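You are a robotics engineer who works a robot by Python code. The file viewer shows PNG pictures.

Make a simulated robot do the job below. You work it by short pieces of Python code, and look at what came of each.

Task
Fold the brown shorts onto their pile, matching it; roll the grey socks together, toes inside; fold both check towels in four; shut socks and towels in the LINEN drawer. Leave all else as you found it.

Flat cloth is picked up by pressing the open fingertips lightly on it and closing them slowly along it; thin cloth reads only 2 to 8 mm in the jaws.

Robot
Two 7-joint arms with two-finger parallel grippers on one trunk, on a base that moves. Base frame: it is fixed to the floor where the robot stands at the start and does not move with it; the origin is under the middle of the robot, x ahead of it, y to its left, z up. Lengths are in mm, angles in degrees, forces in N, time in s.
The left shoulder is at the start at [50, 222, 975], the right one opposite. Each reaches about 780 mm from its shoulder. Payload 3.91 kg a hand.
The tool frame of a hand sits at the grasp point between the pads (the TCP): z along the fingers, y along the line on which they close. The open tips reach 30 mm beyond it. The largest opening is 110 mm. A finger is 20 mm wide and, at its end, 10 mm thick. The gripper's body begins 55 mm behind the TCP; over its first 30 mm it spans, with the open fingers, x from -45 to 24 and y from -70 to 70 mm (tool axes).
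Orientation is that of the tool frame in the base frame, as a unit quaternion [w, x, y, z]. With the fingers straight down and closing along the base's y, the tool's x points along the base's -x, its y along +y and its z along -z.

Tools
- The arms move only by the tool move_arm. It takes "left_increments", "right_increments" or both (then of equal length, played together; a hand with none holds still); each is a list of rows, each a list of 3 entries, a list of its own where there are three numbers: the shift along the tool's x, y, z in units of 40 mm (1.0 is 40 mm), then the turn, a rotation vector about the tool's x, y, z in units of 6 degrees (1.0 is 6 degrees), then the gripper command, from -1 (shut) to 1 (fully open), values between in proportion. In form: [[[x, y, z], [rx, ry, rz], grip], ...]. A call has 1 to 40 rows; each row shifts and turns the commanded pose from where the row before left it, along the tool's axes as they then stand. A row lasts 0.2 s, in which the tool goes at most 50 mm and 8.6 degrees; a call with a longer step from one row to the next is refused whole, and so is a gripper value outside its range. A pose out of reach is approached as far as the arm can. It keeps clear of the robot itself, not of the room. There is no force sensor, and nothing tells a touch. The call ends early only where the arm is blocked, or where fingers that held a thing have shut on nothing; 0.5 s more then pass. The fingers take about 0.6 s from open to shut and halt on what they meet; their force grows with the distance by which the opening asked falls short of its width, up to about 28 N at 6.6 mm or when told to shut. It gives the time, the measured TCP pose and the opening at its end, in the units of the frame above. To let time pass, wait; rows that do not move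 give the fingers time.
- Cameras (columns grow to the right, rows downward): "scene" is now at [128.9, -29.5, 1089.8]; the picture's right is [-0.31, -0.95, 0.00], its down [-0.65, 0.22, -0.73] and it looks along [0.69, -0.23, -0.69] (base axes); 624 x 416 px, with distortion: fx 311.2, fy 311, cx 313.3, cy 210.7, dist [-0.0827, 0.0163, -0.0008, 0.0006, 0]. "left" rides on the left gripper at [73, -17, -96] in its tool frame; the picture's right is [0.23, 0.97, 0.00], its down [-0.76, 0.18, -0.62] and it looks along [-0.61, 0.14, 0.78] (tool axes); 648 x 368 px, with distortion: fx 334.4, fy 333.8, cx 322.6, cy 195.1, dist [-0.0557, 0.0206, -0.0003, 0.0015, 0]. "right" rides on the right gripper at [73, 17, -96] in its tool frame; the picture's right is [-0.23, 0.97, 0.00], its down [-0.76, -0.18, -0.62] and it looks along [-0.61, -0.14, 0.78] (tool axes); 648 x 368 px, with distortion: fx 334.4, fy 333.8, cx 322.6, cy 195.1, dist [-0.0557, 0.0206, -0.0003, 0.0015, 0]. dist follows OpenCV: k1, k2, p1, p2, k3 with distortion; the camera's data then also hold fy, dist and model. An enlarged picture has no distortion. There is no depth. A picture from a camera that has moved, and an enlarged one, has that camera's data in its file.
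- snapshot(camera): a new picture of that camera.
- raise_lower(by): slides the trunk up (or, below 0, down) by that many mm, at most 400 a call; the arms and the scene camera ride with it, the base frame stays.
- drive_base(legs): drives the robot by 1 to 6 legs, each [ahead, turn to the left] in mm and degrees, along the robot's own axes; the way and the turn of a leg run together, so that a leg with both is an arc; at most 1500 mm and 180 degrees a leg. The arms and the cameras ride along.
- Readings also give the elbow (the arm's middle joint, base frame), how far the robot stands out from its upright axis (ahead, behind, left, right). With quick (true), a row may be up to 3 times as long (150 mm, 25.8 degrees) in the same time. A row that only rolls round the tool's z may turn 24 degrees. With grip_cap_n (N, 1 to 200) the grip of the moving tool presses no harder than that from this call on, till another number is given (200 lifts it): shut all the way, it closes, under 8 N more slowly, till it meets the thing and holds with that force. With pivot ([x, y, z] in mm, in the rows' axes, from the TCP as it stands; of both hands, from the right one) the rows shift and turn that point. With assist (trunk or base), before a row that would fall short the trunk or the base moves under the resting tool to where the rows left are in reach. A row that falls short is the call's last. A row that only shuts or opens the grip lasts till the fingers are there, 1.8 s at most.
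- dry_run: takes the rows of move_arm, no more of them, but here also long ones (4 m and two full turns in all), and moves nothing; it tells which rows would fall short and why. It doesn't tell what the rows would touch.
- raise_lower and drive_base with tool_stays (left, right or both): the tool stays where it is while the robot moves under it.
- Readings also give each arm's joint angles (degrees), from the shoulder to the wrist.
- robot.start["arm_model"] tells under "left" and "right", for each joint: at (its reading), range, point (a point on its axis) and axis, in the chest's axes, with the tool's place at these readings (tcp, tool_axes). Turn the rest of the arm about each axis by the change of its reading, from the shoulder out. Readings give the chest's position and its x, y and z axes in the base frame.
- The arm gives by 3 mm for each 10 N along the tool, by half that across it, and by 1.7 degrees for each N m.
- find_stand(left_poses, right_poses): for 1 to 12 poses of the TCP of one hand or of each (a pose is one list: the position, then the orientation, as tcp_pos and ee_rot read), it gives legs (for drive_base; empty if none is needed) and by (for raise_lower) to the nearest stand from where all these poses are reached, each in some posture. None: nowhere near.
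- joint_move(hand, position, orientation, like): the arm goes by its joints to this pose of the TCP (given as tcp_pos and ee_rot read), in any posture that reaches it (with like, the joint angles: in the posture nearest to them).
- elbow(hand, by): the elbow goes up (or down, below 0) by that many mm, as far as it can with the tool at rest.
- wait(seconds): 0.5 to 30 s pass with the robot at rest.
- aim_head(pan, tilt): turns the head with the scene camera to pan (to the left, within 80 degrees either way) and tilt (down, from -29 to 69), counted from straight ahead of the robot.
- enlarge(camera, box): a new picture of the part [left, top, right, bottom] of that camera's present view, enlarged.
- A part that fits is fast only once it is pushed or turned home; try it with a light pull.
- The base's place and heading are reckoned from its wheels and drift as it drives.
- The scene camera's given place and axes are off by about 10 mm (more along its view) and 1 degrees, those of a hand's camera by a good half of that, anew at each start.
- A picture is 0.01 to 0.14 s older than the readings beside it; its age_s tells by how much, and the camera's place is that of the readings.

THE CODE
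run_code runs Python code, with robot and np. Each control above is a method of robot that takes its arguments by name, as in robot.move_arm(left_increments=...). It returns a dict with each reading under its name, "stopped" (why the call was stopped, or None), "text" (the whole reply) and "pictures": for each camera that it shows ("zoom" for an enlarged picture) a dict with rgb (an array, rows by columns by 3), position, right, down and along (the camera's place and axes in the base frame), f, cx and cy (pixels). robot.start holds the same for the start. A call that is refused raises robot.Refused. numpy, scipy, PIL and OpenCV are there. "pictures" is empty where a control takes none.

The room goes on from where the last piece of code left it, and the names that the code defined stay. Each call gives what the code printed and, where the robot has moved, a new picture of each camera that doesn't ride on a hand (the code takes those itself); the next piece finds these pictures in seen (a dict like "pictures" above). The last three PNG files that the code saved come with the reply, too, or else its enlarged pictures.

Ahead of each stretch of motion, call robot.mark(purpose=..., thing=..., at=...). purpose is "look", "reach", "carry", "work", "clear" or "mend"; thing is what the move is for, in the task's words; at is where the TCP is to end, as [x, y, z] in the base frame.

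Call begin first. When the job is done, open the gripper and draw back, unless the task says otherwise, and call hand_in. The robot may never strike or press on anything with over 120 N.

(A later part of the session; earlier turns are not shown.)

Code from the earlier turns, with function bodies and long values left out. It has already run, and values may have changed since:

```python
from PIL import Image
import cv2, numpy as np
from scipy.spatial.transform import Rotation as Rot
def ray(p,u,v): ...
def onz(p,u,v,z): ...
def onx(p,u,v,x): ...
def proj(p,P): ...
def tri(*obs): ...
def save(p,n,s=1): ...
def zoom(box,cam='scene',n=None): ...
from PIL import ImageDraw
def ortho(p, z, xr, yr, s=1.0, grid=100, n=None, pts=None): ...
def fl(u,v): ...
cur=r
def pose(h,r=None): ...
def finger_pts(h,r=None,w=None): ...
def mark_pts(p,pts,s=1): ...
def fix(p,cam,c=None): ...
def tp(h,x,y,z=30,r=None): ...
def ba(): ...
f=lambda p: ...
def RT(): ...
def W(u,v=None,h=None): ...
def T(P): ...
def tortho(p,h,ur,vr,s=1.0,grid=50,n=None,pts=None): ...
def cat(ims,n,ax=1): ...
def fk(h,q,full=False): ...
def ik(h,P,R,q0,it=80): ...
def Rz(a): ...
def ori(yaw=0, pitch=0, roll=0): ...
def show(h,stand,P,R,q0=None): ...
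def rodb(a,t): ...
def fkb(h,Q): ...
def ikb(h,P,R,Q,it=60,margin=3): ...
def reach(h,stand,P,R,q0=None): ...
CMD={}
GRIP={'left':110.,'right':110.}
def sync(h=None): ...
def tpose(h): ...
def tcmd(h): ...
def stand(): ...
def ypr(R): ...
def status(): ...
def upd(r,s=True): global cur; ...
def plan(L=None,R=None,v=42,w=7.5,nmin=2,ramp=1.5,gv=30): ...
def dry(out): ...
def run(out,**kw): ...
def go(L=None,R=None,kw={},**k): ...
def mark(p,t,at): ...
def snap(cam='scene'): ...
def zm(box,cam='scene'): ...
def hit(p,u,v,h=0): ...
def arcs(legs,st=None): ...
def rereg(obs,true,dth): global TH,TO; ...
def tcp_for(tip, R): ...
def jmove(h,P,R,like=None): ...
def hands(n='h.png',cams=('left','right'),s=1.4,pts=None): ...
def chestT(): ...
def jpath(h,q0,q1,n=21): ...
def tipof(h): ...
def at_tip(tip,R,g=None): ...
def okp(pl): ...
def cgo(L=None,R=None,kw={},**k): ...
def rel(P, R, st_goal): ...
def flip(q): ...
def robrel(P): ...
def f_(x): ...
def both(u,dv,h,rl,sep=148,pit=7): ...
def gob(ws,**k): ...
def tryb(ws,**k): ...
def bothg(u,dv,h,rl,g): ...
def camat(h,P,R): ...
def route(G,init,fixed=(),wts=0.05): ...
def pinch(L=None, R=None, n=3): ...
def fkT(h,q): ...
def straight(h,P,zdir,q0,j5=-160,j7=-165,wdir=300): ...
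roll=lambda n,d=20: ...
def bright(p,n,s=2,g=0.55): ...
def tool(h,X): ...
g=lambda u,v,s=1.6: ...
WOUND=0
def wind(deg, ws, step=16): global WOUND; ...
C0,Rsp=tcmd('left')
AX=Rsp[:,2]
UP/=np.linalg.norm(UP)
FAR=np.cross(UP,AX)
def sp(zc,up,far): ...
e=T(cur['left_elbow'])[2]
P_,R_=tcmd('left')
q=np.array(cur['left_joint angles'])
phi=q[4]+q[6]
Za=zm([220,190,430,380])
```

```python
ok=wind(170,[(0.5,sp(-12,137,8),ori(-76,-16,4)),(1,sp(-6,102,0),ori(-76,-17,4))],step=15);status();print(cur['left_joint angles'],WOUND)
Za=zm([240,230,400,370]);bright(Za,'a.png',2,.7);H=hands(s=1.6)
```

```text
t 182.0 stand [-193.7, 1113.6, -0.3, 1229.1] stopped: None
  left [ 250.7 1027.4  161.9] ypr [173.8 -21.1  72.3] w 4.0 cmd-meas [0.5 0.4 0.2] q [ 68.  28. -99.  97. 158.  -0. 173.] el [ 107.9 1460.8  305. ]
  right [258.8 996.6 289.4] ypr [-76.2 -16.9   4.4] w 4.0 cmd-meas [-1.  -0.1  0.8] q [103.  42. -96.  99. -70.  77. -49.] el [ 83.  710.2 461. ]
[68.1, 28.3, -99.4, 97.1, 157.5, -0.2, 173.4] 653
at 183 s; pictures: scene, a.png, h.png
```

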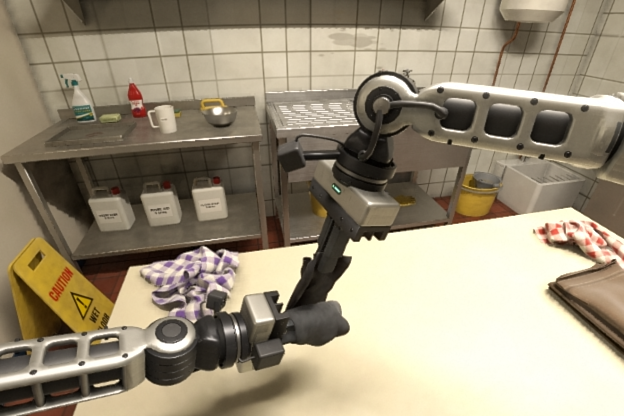

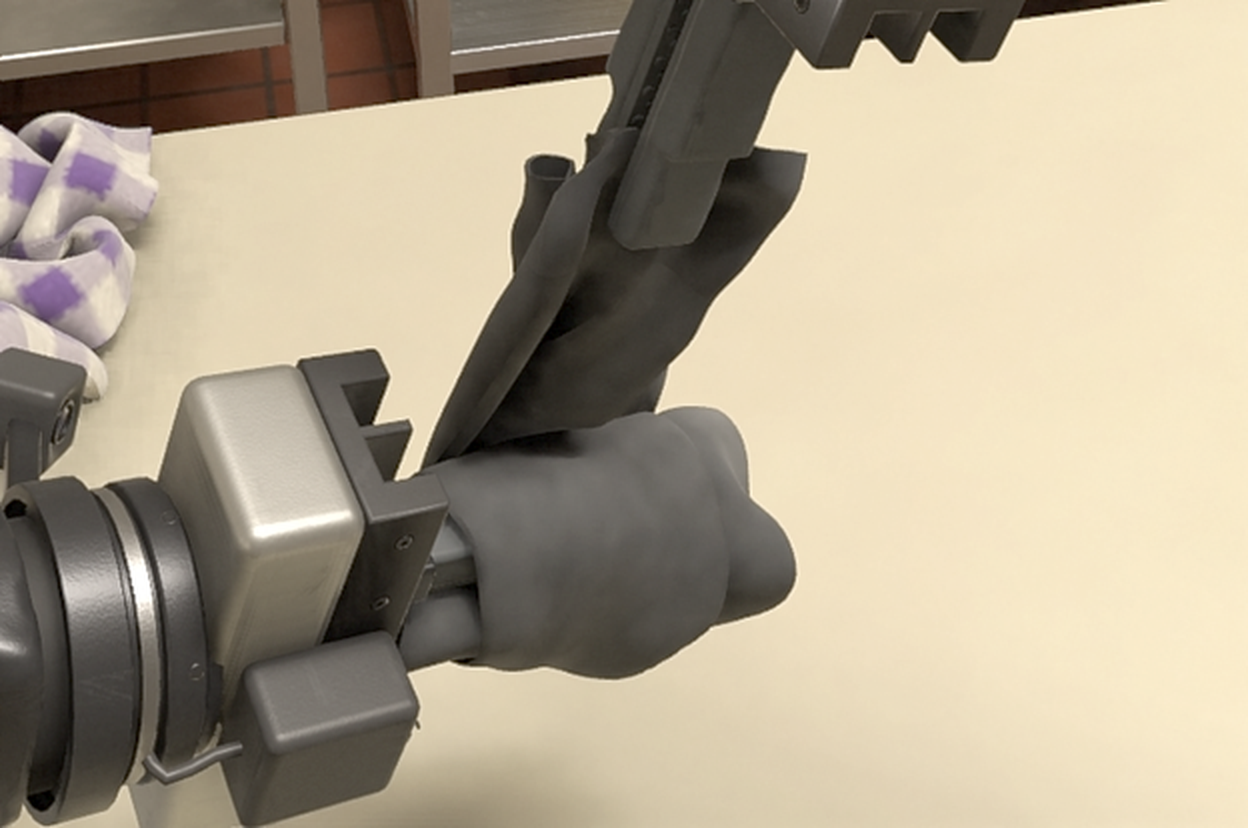

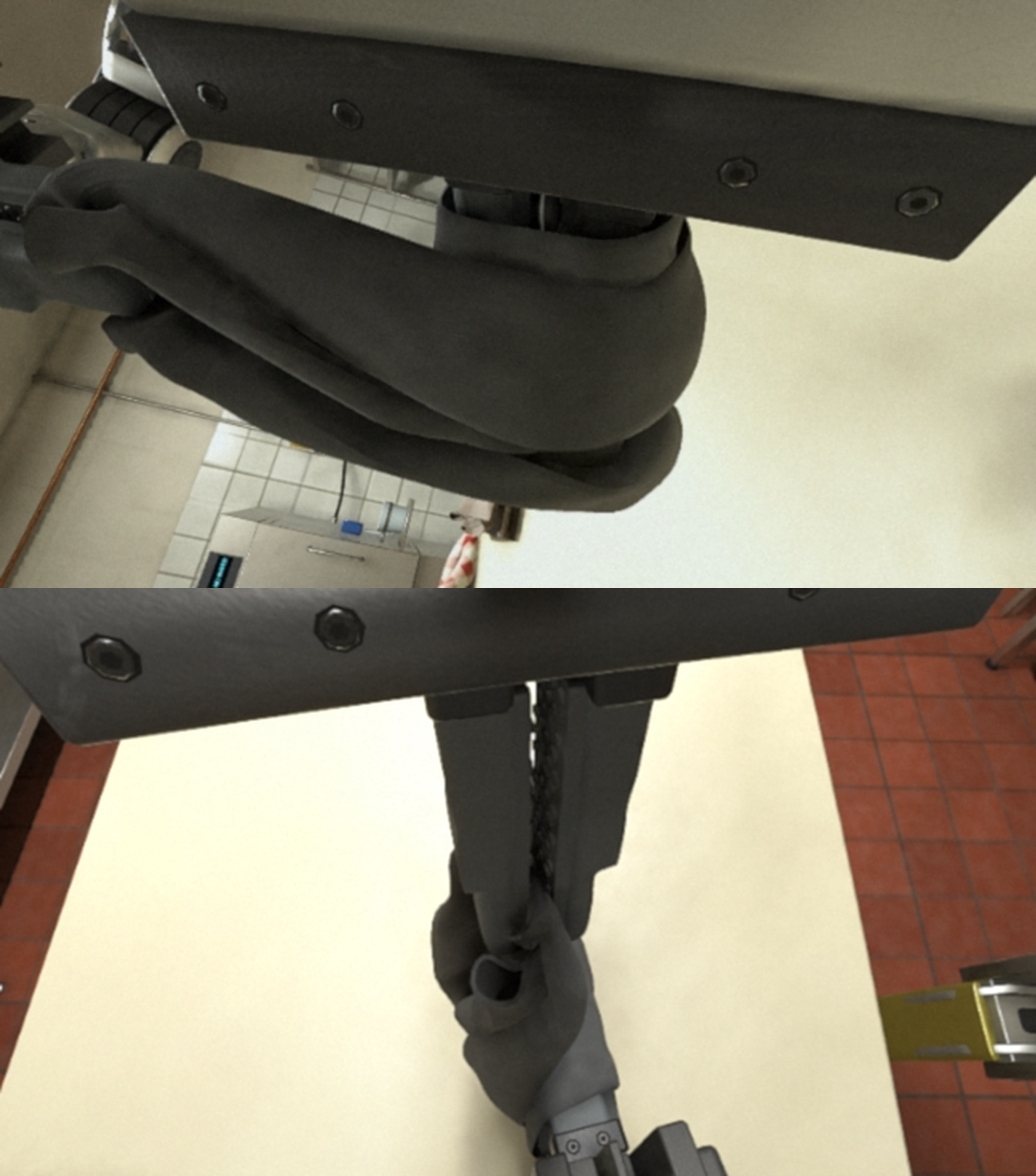

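```python
ws=[at_tip(sp(-2,88,-27),ori(-76,-20,14)),at_tip(sp(3,60,-54),ori(-76,-24,26)),at_tip(sp(7,27,-62),ori(-76,-27,36)),at_tip(sp(9,-3,-50),ori(-76,-28,42))]
mark('work','grey socks, wrap the cuffs round the roll',ws[-1][0])
cgo(R=ws,v=22);status()
Za=zm([240,230,420,400]);bright(Za,'a.png',2,.7);H=hands(s=1.6)
```

```text
t 185.0 stand [-193.7, 1113.6, -0.3, 1230.0] stopped: None
  left [ 249.8 1027.8  159.8] ypr [173.2 -21.6  72.1] w 4.0 cmd-meas [1.4 0.1 2.3] q [ 68.  28. -99.  97. 157.  -0. 173.] el [ 106.8 1461.5  304. ]
  right [192.8 988.7 178.1] ypr [-76.3 -28.4  42.6] w 4.3 cmd-meas [-1.3 -0.1 -1.8] q [  78.   68. -103.  132. -134.   29.  -32.] el [-19.6 625.8 379. ]
at 185 s; pictures: scene, a.png, h.png
```

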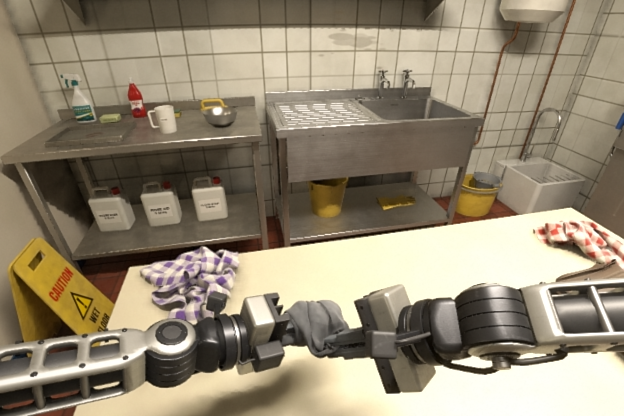

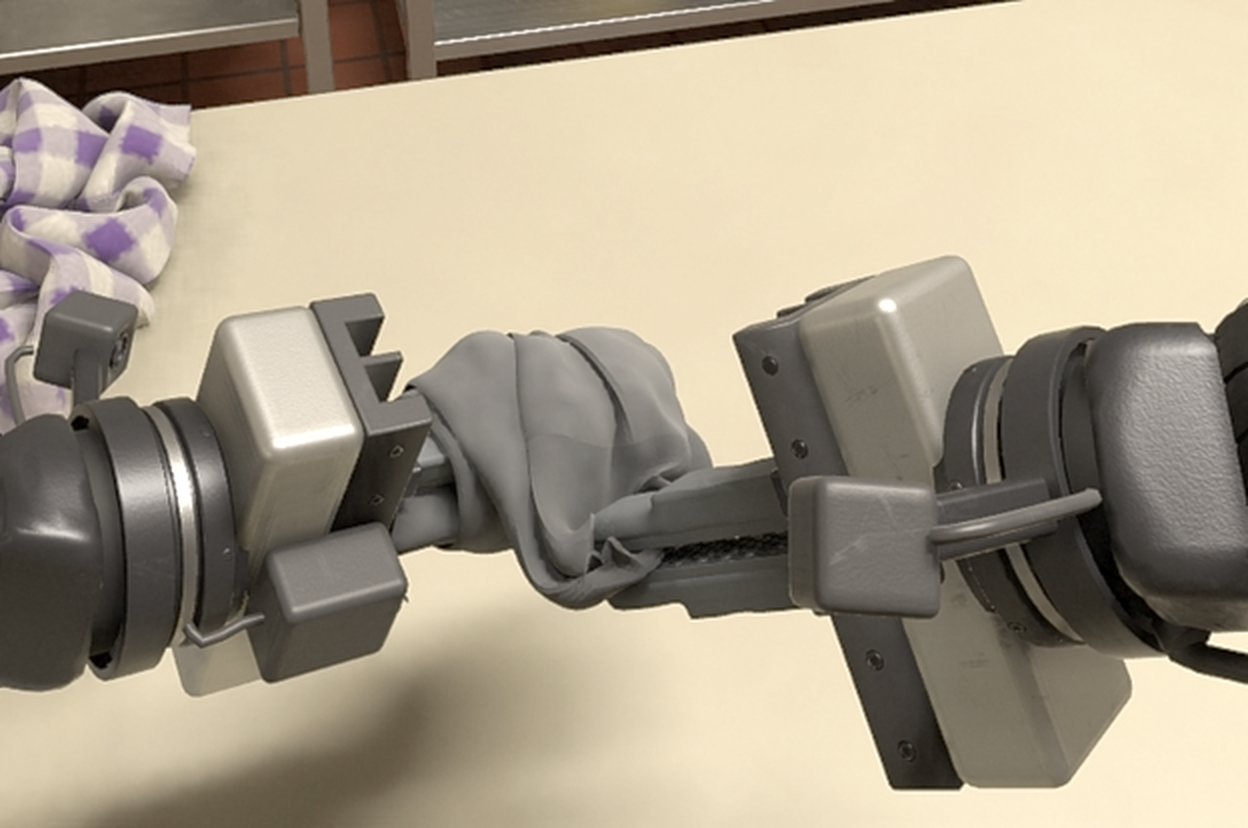

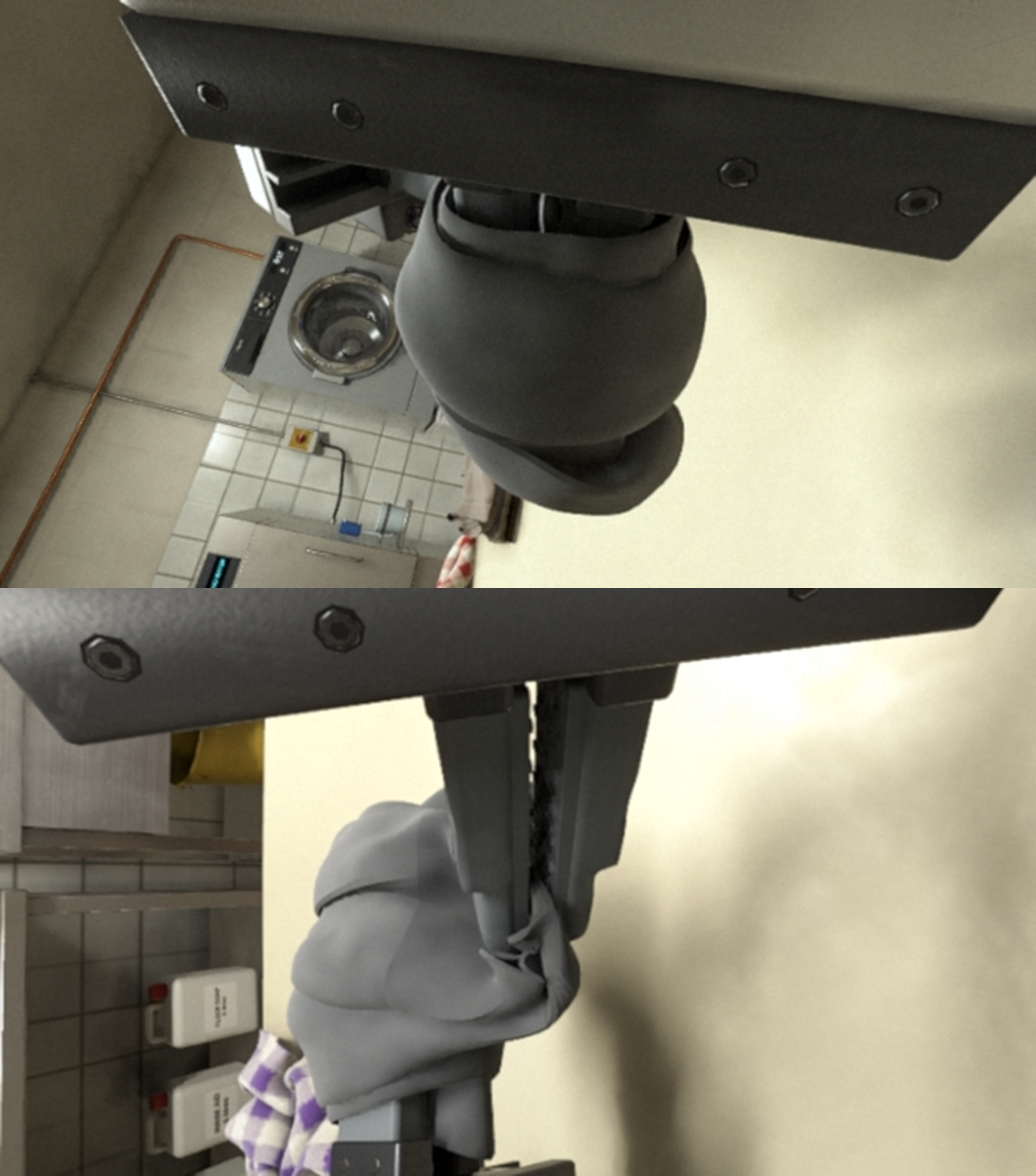

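```python
def spR(rl,pit=-12):
    # right hand orientation about the roll's axis: rl>0 leans the hand toward me
    z=-UP*np.cos(np.radians(rl))+FAR*np.sin(np.radians(rl));y=FAR*np.cos(np.radians(rl))+UP*np.sin(np.radians(rl))
    M=np.stack([np.cross(y,z),y,z],1);return M@Rot.from_euler('y',-pit,degrees=True).as_matrix()
print(ypr(spR(0,0)),ypr(spR(0,-12)),ypr(spR(40,-12)))
P_,R_=tcmd('right')
mark('clear','grey socks, cuffs',sp(40,75,-30))
cgo(R=[(P_+[2,0,0],None,22),(P_-30*R_[:,2],None,30),at_tip(sp(42,50,-30),spR(12,-14),72)],v=[10,20,30],gv=[14,14,22] if False else 16,ramp=1);status()
Za=zm([240,230,420,400]);bright(Za,'a.png',2,.7);H=hands(s=1.6)
```

```text
[-74.  -16.5   0. ] [-74.  -28.5   0. ] [-87.4 -33.2  38. ]
t 187.1 stand [-193.6, 1113.6, -0.3, 1232.1] stopped: None
  left [ 251.  1027.6  161.9] ypr [173.8 -21.1  72.3] w 4.0 cmd-meas [0.2 0.2 0.2] q [ 67.  28. -99.  97. 157.  -0. 173.] el [ 107.  1460.6  305. ]
  right [236.8 951.  223.6] ypr [-77.4 -30.8  11.9] w 72.3 cmd-meas [-1.1 -0.  -0.3] q [  94.   59. -101.  108.  -68.   57.  -65.] el [ 22.2 647.5 420.9]
at 187 s; pictures: scene, a.png, h.png
```

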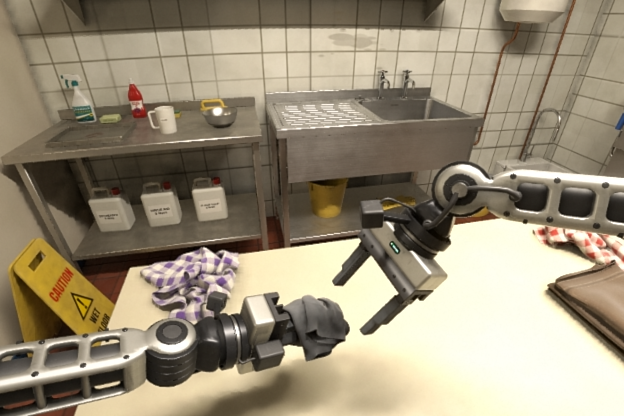

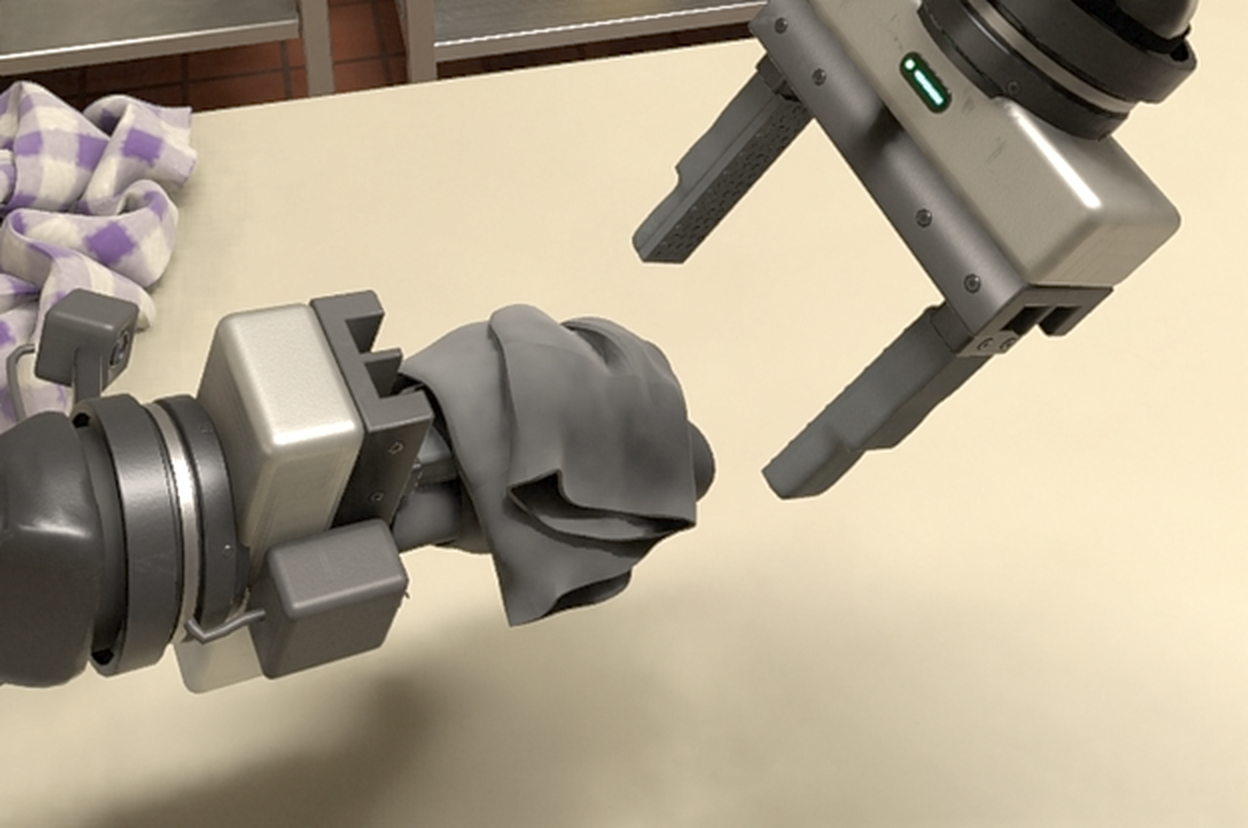

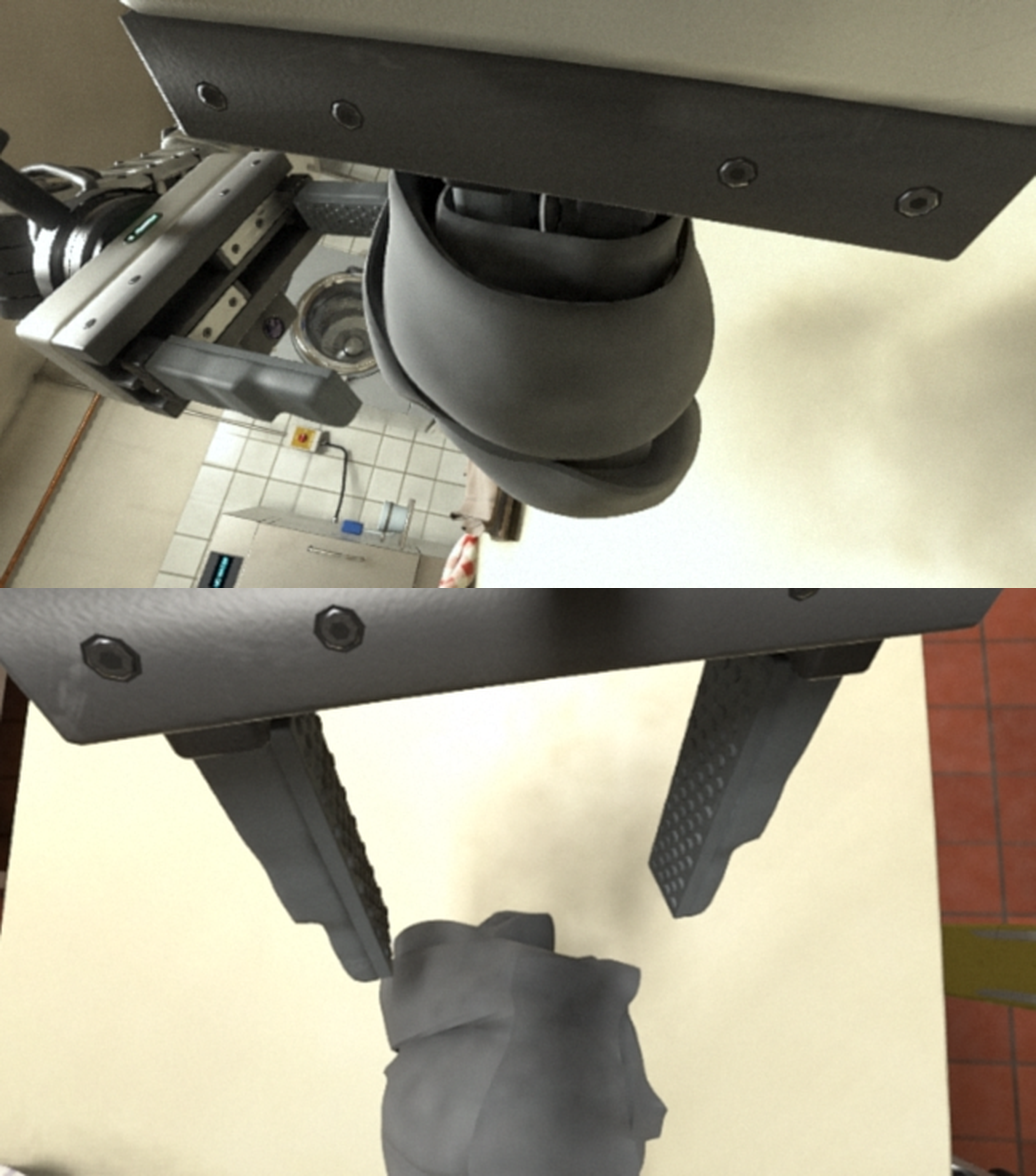

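```python
def rings(p,s,zs=(-50,0,30,55),r=25,g=.7):
    im=Image.fromarray((255*(p['rgb']/255.)**g).astype(np.uint8)).resize((int(p['rgb'].shape[1]*s),int(p['rgb'].shape[0]*s)),Image.LANCZOS);d=ImageDraw.Draw(im)
    for z,c in zip(zs,['red','yellow','lime','cyan']):
        a=np.radians(np.arange(0,361,15));uv=(proj(p,[W(sp(z,r*np.sin(t),r*np.cos(t))) for t in a])+.5)*s;d.line([tuple(x) for x in uv],fill=c)
    return im
rings(Za,2).save('a.png');cat([np.array(rings(H['right'],1.6))[::-1,::-1],np.array(rings(H['left'],1.6))[::-1,::-1]],'b.png',0)
for n,a_,b_ in[('cuff corner tipside',(695,523),(640,970)),('cuff top left',(560,472),(666,1112))]:
    X,e=tri((Za,a_[0]/2,a_[1]/2),(H['right'],*g(b_[0],b_[1]-588)));print(n,[round((T(X)-C0)@a) for a in(AX,UP,FAR)],e)
```

```text
cuff corner tipside [28, 15, -56] [0.7, 0.7]
cuff top left [-15, 36, -46] [4.3, 4.3]
at 187 s; pictures: a.png, b.png
```

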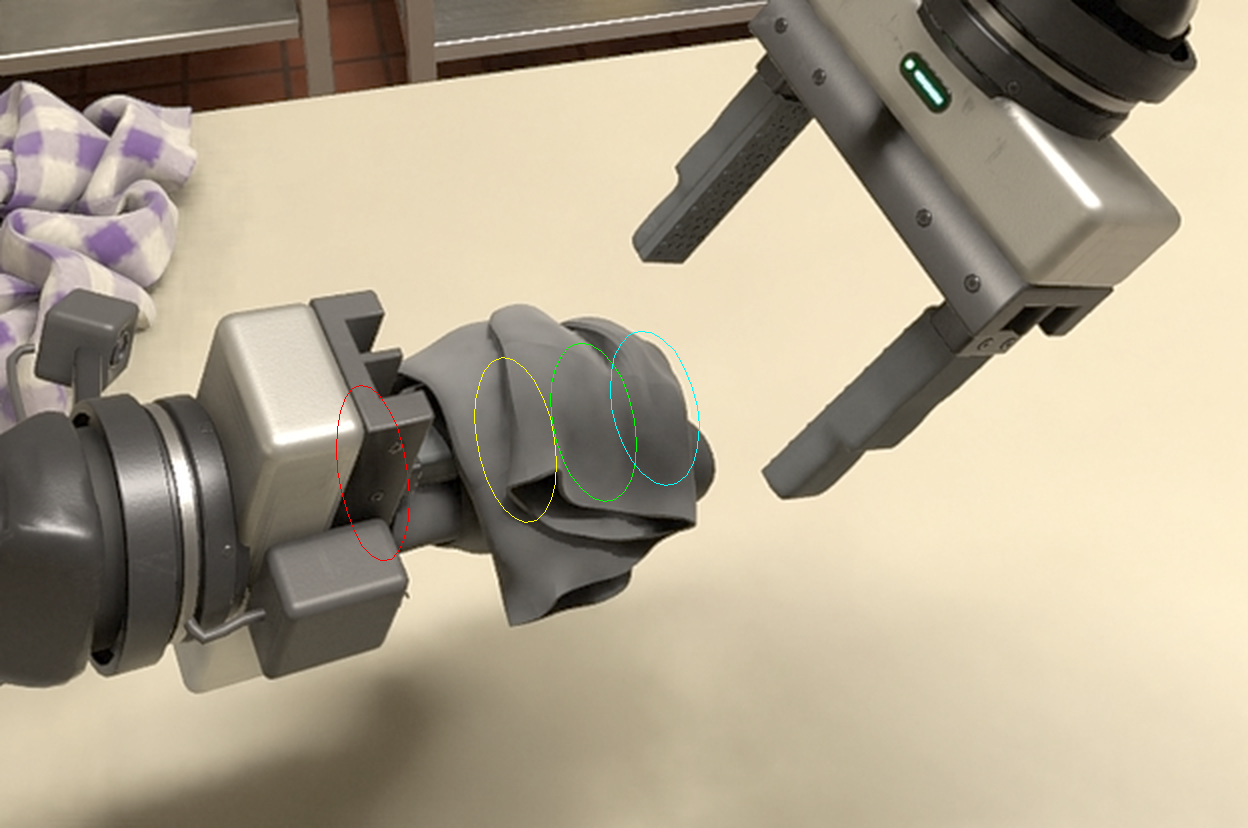

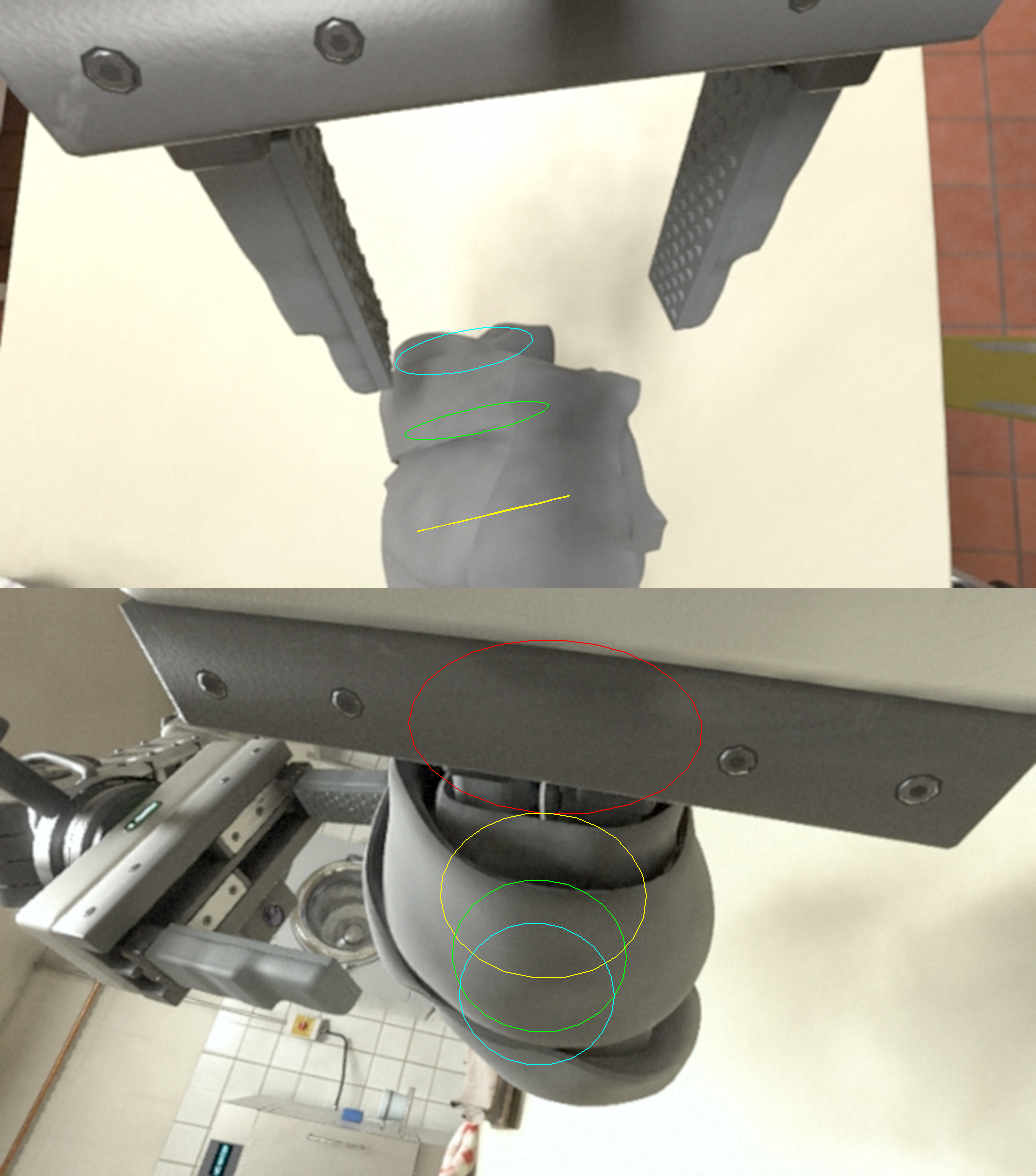

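```python
Rg=spR(-38,-22);yg=Rg[:,1];zg=Rg[:,2];cg=sp(21,0,0);print(ypr(Rg))
mark('reach','grey socks, the roll',cg)
cgo(R=[at_tip(cg-62*zg-16*yg,Rg,110),at_tip(cg+33*zg-16*yg,Rg,110)],v=[30,24]);status()
Za=zm([240,230,420,400]);bright(Za,'a.png',2,.7);H=hands(s=1.6)
```

```text
[-61.5 -42.6 -36.2]
DRY: right hand would fall short: row 8 (row 8: joint 6 at its end (1 is at the shoulder); short by 3.0 mm and 5.0 degrees; another posture of the arm reaches the last pose; with assist the robot looks for a place from which the rows are in reach)
Traceback (most recent call last):
  File "code66", line 4, in <module>
    cgo(R=[at_tip(cg-62*zg-16*yg,Rg,110),at_tip(cg+33*zg-16*yg,Rg,110)],v=[30,24]);status()
    ~~~^^^^^^^^^^^^^^^^^^^^^^^^^^^^^^^^^^^^^^^^^^^^^^^^^^^^^^^^^^^^^^^^^^^^^^^^^^^
  File "code23", line 8, in cgo
    if not okp(pl): raise RuntimeError('not in reach')
                    ^^^^^^^^^^^^^^^^^^^^^^^^^^^^^^^^^^
RuntimeError: not in reach
at 187 s; pictures: scene
```

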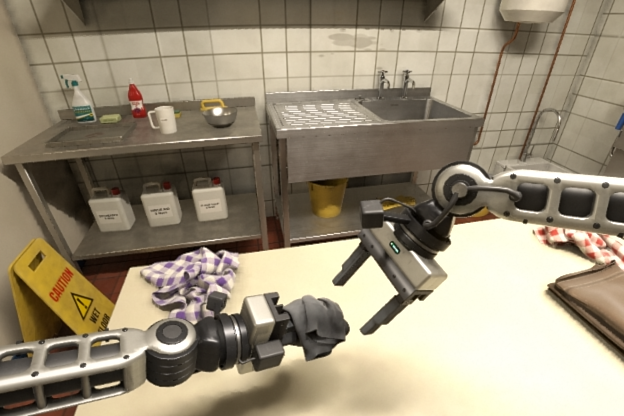

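```python
for rl in(-32,-27,-22):
    Rg=spR(rl,-20);yg=Rg[:,1];zg=Rg[:,2]
    pl=plan(R=[at_tip(cg-55*zg-16*yg,Rg,110),at_tip(cg+33*zg-16*yg,Rg,110)],v=[30,24])
    if okp(pl):break
print(rl);run(pl);status()
Za=zm([240,230,420,400]);bright(Za,'a.png',2,.7);H=hands(s=1.6)
```

```text
-32
t 190.1 stand [-193.6, 1113.6, -0.3, 1231.0] stopped: None
  left [ 251.3 1027.7  161.8] ypr [173.8 -21.1  72.3] w 4.0 cmd-meas [-0.1  0.1  0.3] q [ 68.  28. -99.  97. 157.  -0. 173.] el [ 107.  1460.6  305. ]
  right [ 244.  1003.1  161.7] ypr [-64.3 -39.  -30.1] w 108.2 cmd-meas [-1.5  0.5  0.6] q [  84.   26. -104.   62.  -44.   93.  -75.] el [128.8 782.7 375. ]
at 190 s; pictures: scene, a.png, h.png
```

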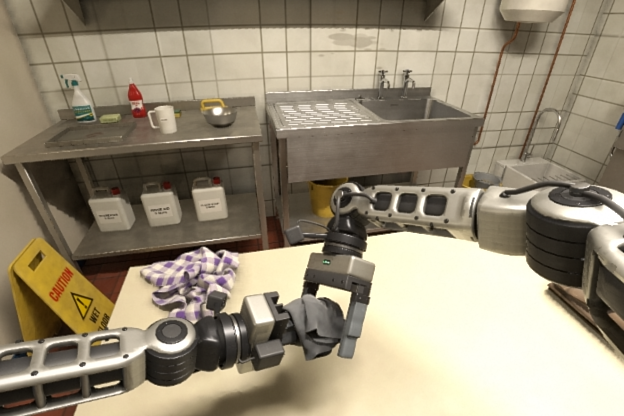

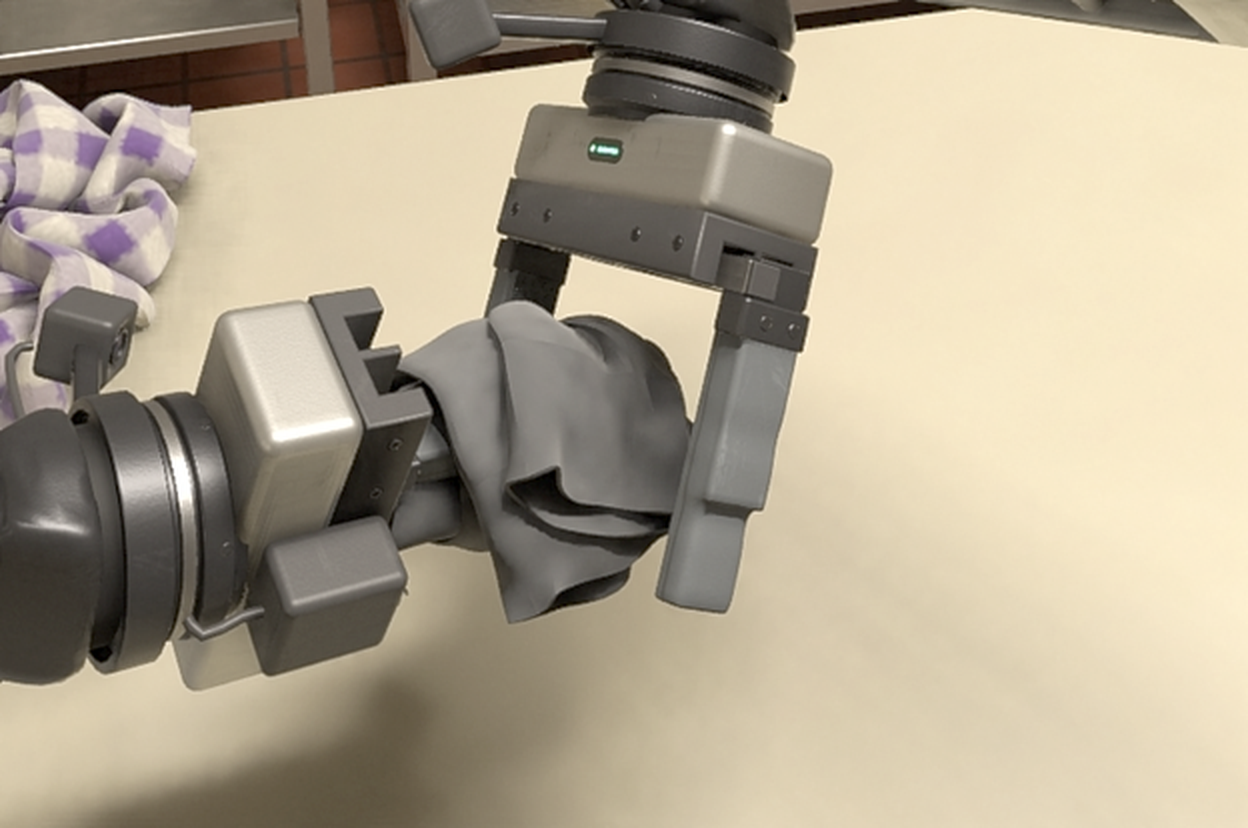

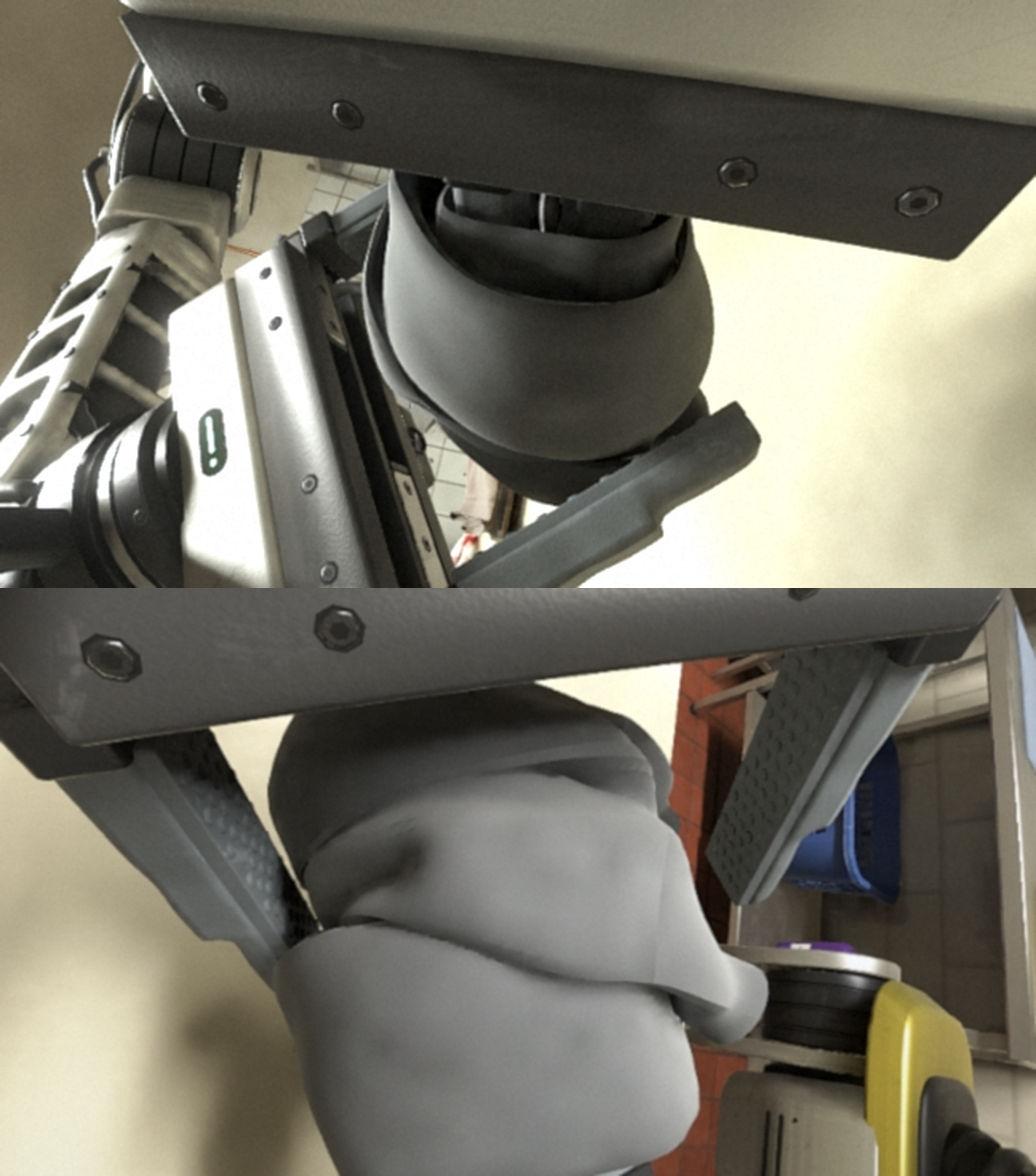

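```python
mark('work','grey socks, take the roll',cg)
go(R=[at_tip(cg+33*zg,Rg,62)],gv=14,ramp=.01)
upd(robot.move_arm(right_increments=[[[0,0,0],[0,0,0],-1]],grip_cap_n=4),False);GRIP['right']=0;status()
upd(robot.move_arm(left_increments=[[[0,0,0],[0,0,0],9/55-1]]),False);GRIP['left']=9;status()
Za=zm([240,230,420,400]);bright(Za,'a.png',2,.7);H=hands(s=1.6)
```

```text
t 191.9 stand [-193.6, 1113.6, -0.3, 1231.0] stopped: None
  left [ 251.4 1027.9  161.9] ypr [173.9 -21.1  72.3] w 4.0 cmd-meas [-0.2 -0.1  0.2] q [ 68.  28. -99.  97. 158.  -0. 173.] el [ 107.  1460.6  305. ]
  right [ 256.2 1009.9  154.1] ypr [-64.2 -39.1 -30.2] w 54.1 cmd-meas [-1.3 -0.3  0. ] q [  82.   22. -104.   55.  -44.   95.  -77.] el [133.7 800.8 368. ]
t 192.5 stand [-193.6, 1113.6, -0.3, 1231.0] stopped: None
  left [ 251.5 1028.   161.8] ypr [173.9 -21.1  72.3] w 6.6 cmd-meas [-0.3 -0.2  0.3] q [ 68.  28. -99.  97. 158.  -0. 173.] el [ 107.9 1460.7  305. ]
  right [ 256.2 1009.8  154.1] ypr [-64.2 -39.1 -30.2] w 54.5 cmd-meas [-1.3 -0.2  0. ] q [  82.   22. -104.   55.  -44.   95.  -77.] el [134.7 801.  368. ]
at 193 s; pictures: scene, a.png, h.png
```

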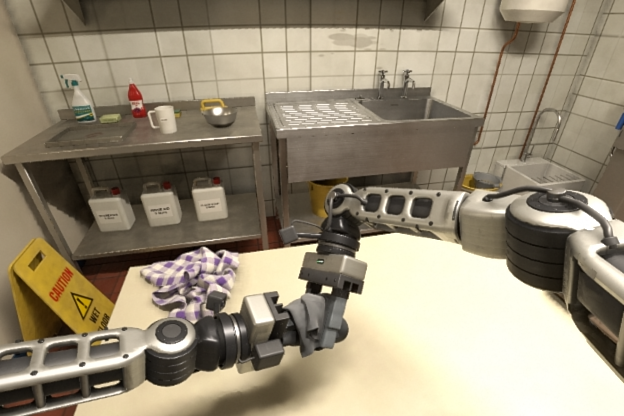

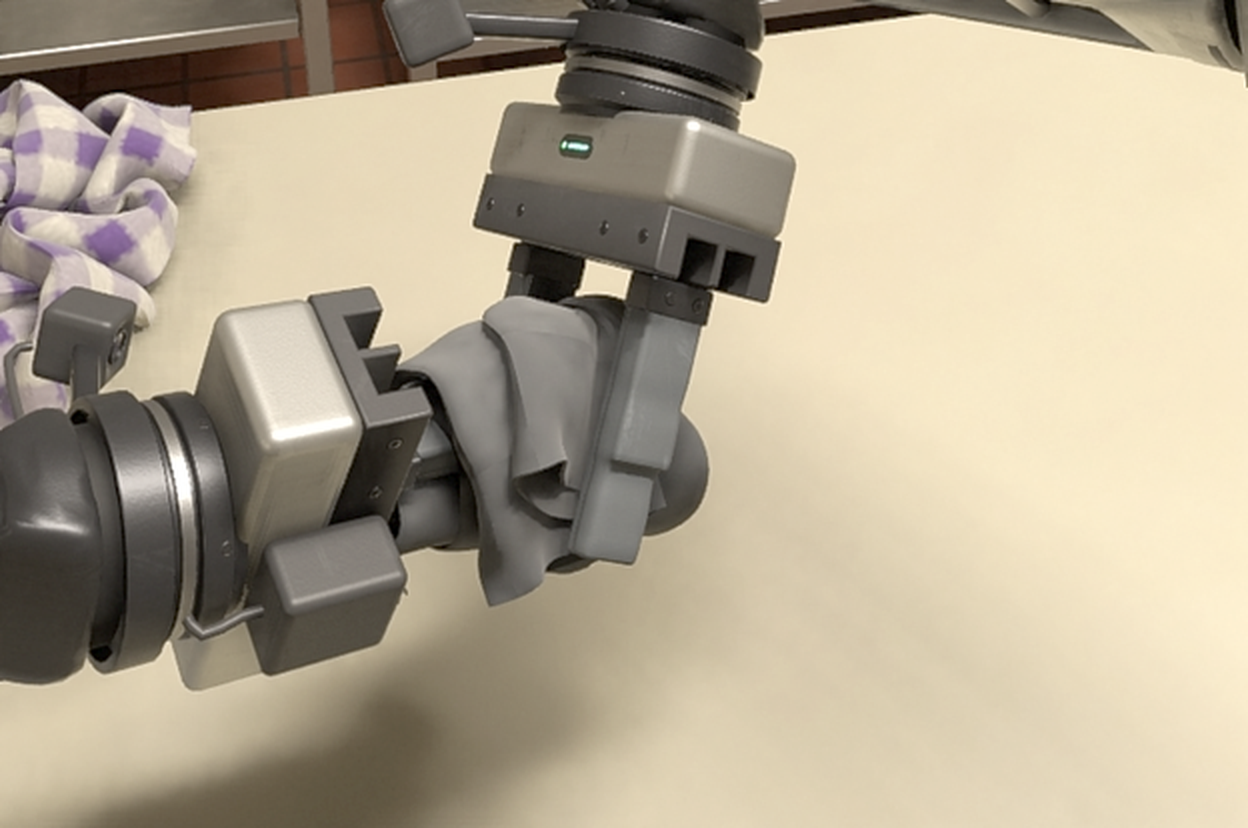

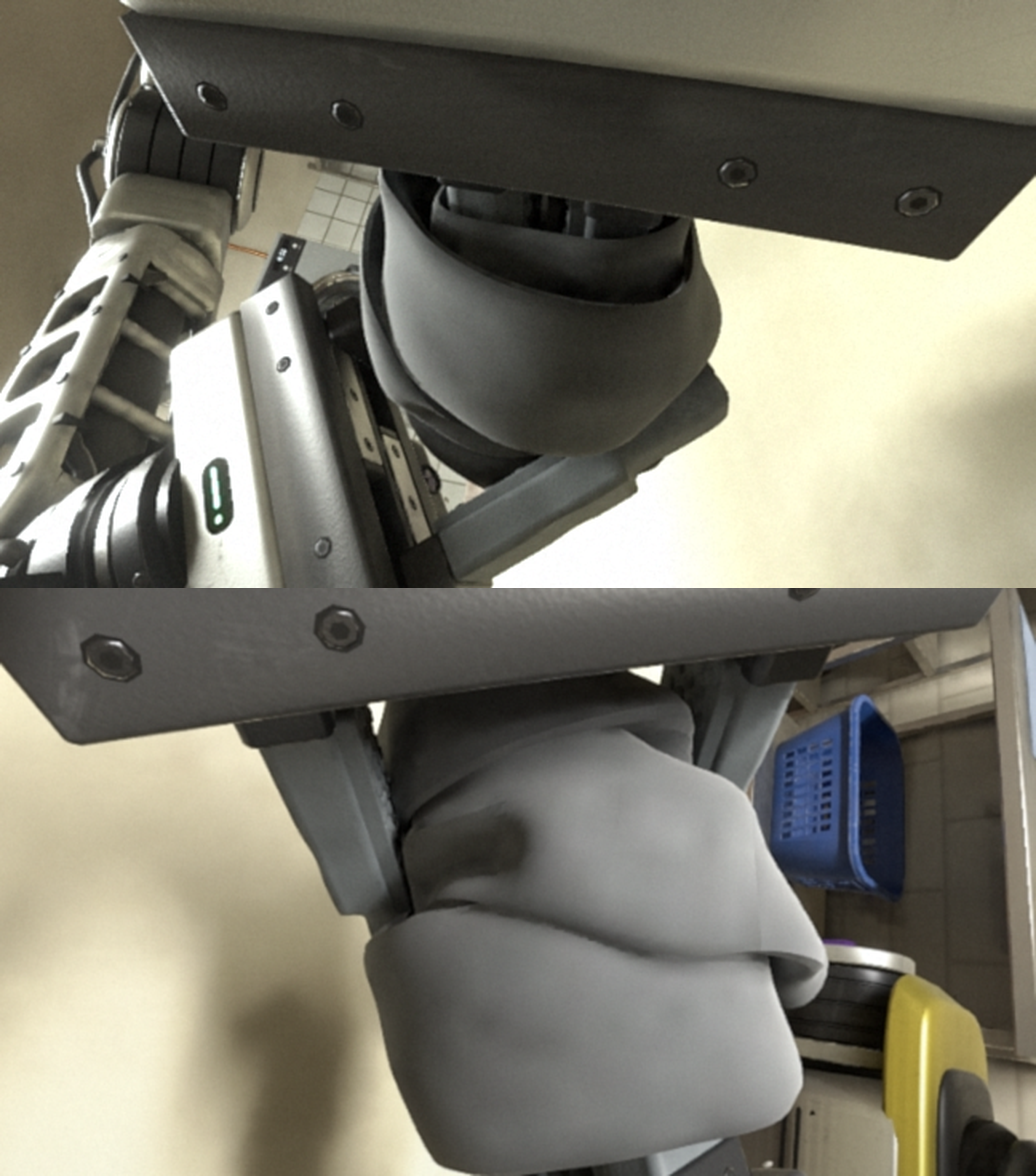

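```python
def slide(d,back=0,n=4):
    P_,R_=tcmd('right');dp=R_.T@AX*d/n
    r=robot.move_arm(right_increments=[[(dp/40).tolist(),[0,0,0],GRIP['right']/55-1]]*n,left_increments=[[[0,0,0],[0,0,back/n/6],GRIP['left']/55-1]]*n);upd(r,False)
    CMD['right']=(CMD['right'][0]+RT()@AX*d,CMD['right'][1]);CMD['left']=(CMD['left'][0],CMD['left'][1]@Rz(back))
mark('work','grey socks, slide the roll off the fingers',cg+15*AX)
slide(14,20);status()
Za=zm([240,230,420,400]);bright(Za,'a.png',2,.7);H=hands(s=1.6)
```

```text
t 194.7 stand [-193.6, 1113.6, -0.3, 1231.0] stopped: None
  left [ 251.7 1027.6  161.3] ypr [136.1 -56.3  58.9] w 6.3 cmd-meas [-0.5  0.2  0.8] q [  68.   28. -100.   97.  148.    0.  163.] el [ 107.9 1460.7  306. ]
  right [259.  996.9 149.5] ypr [-64.  -39.1 -30.1] w 48.2 cmd-meas [-0.5 -0.2  0.6] q [  82.   22. -104.   53.  -44.   96.  -79.] el [132.2 797.4 365. ]
at 195 s; pictures: scene, a.png, h.png
```

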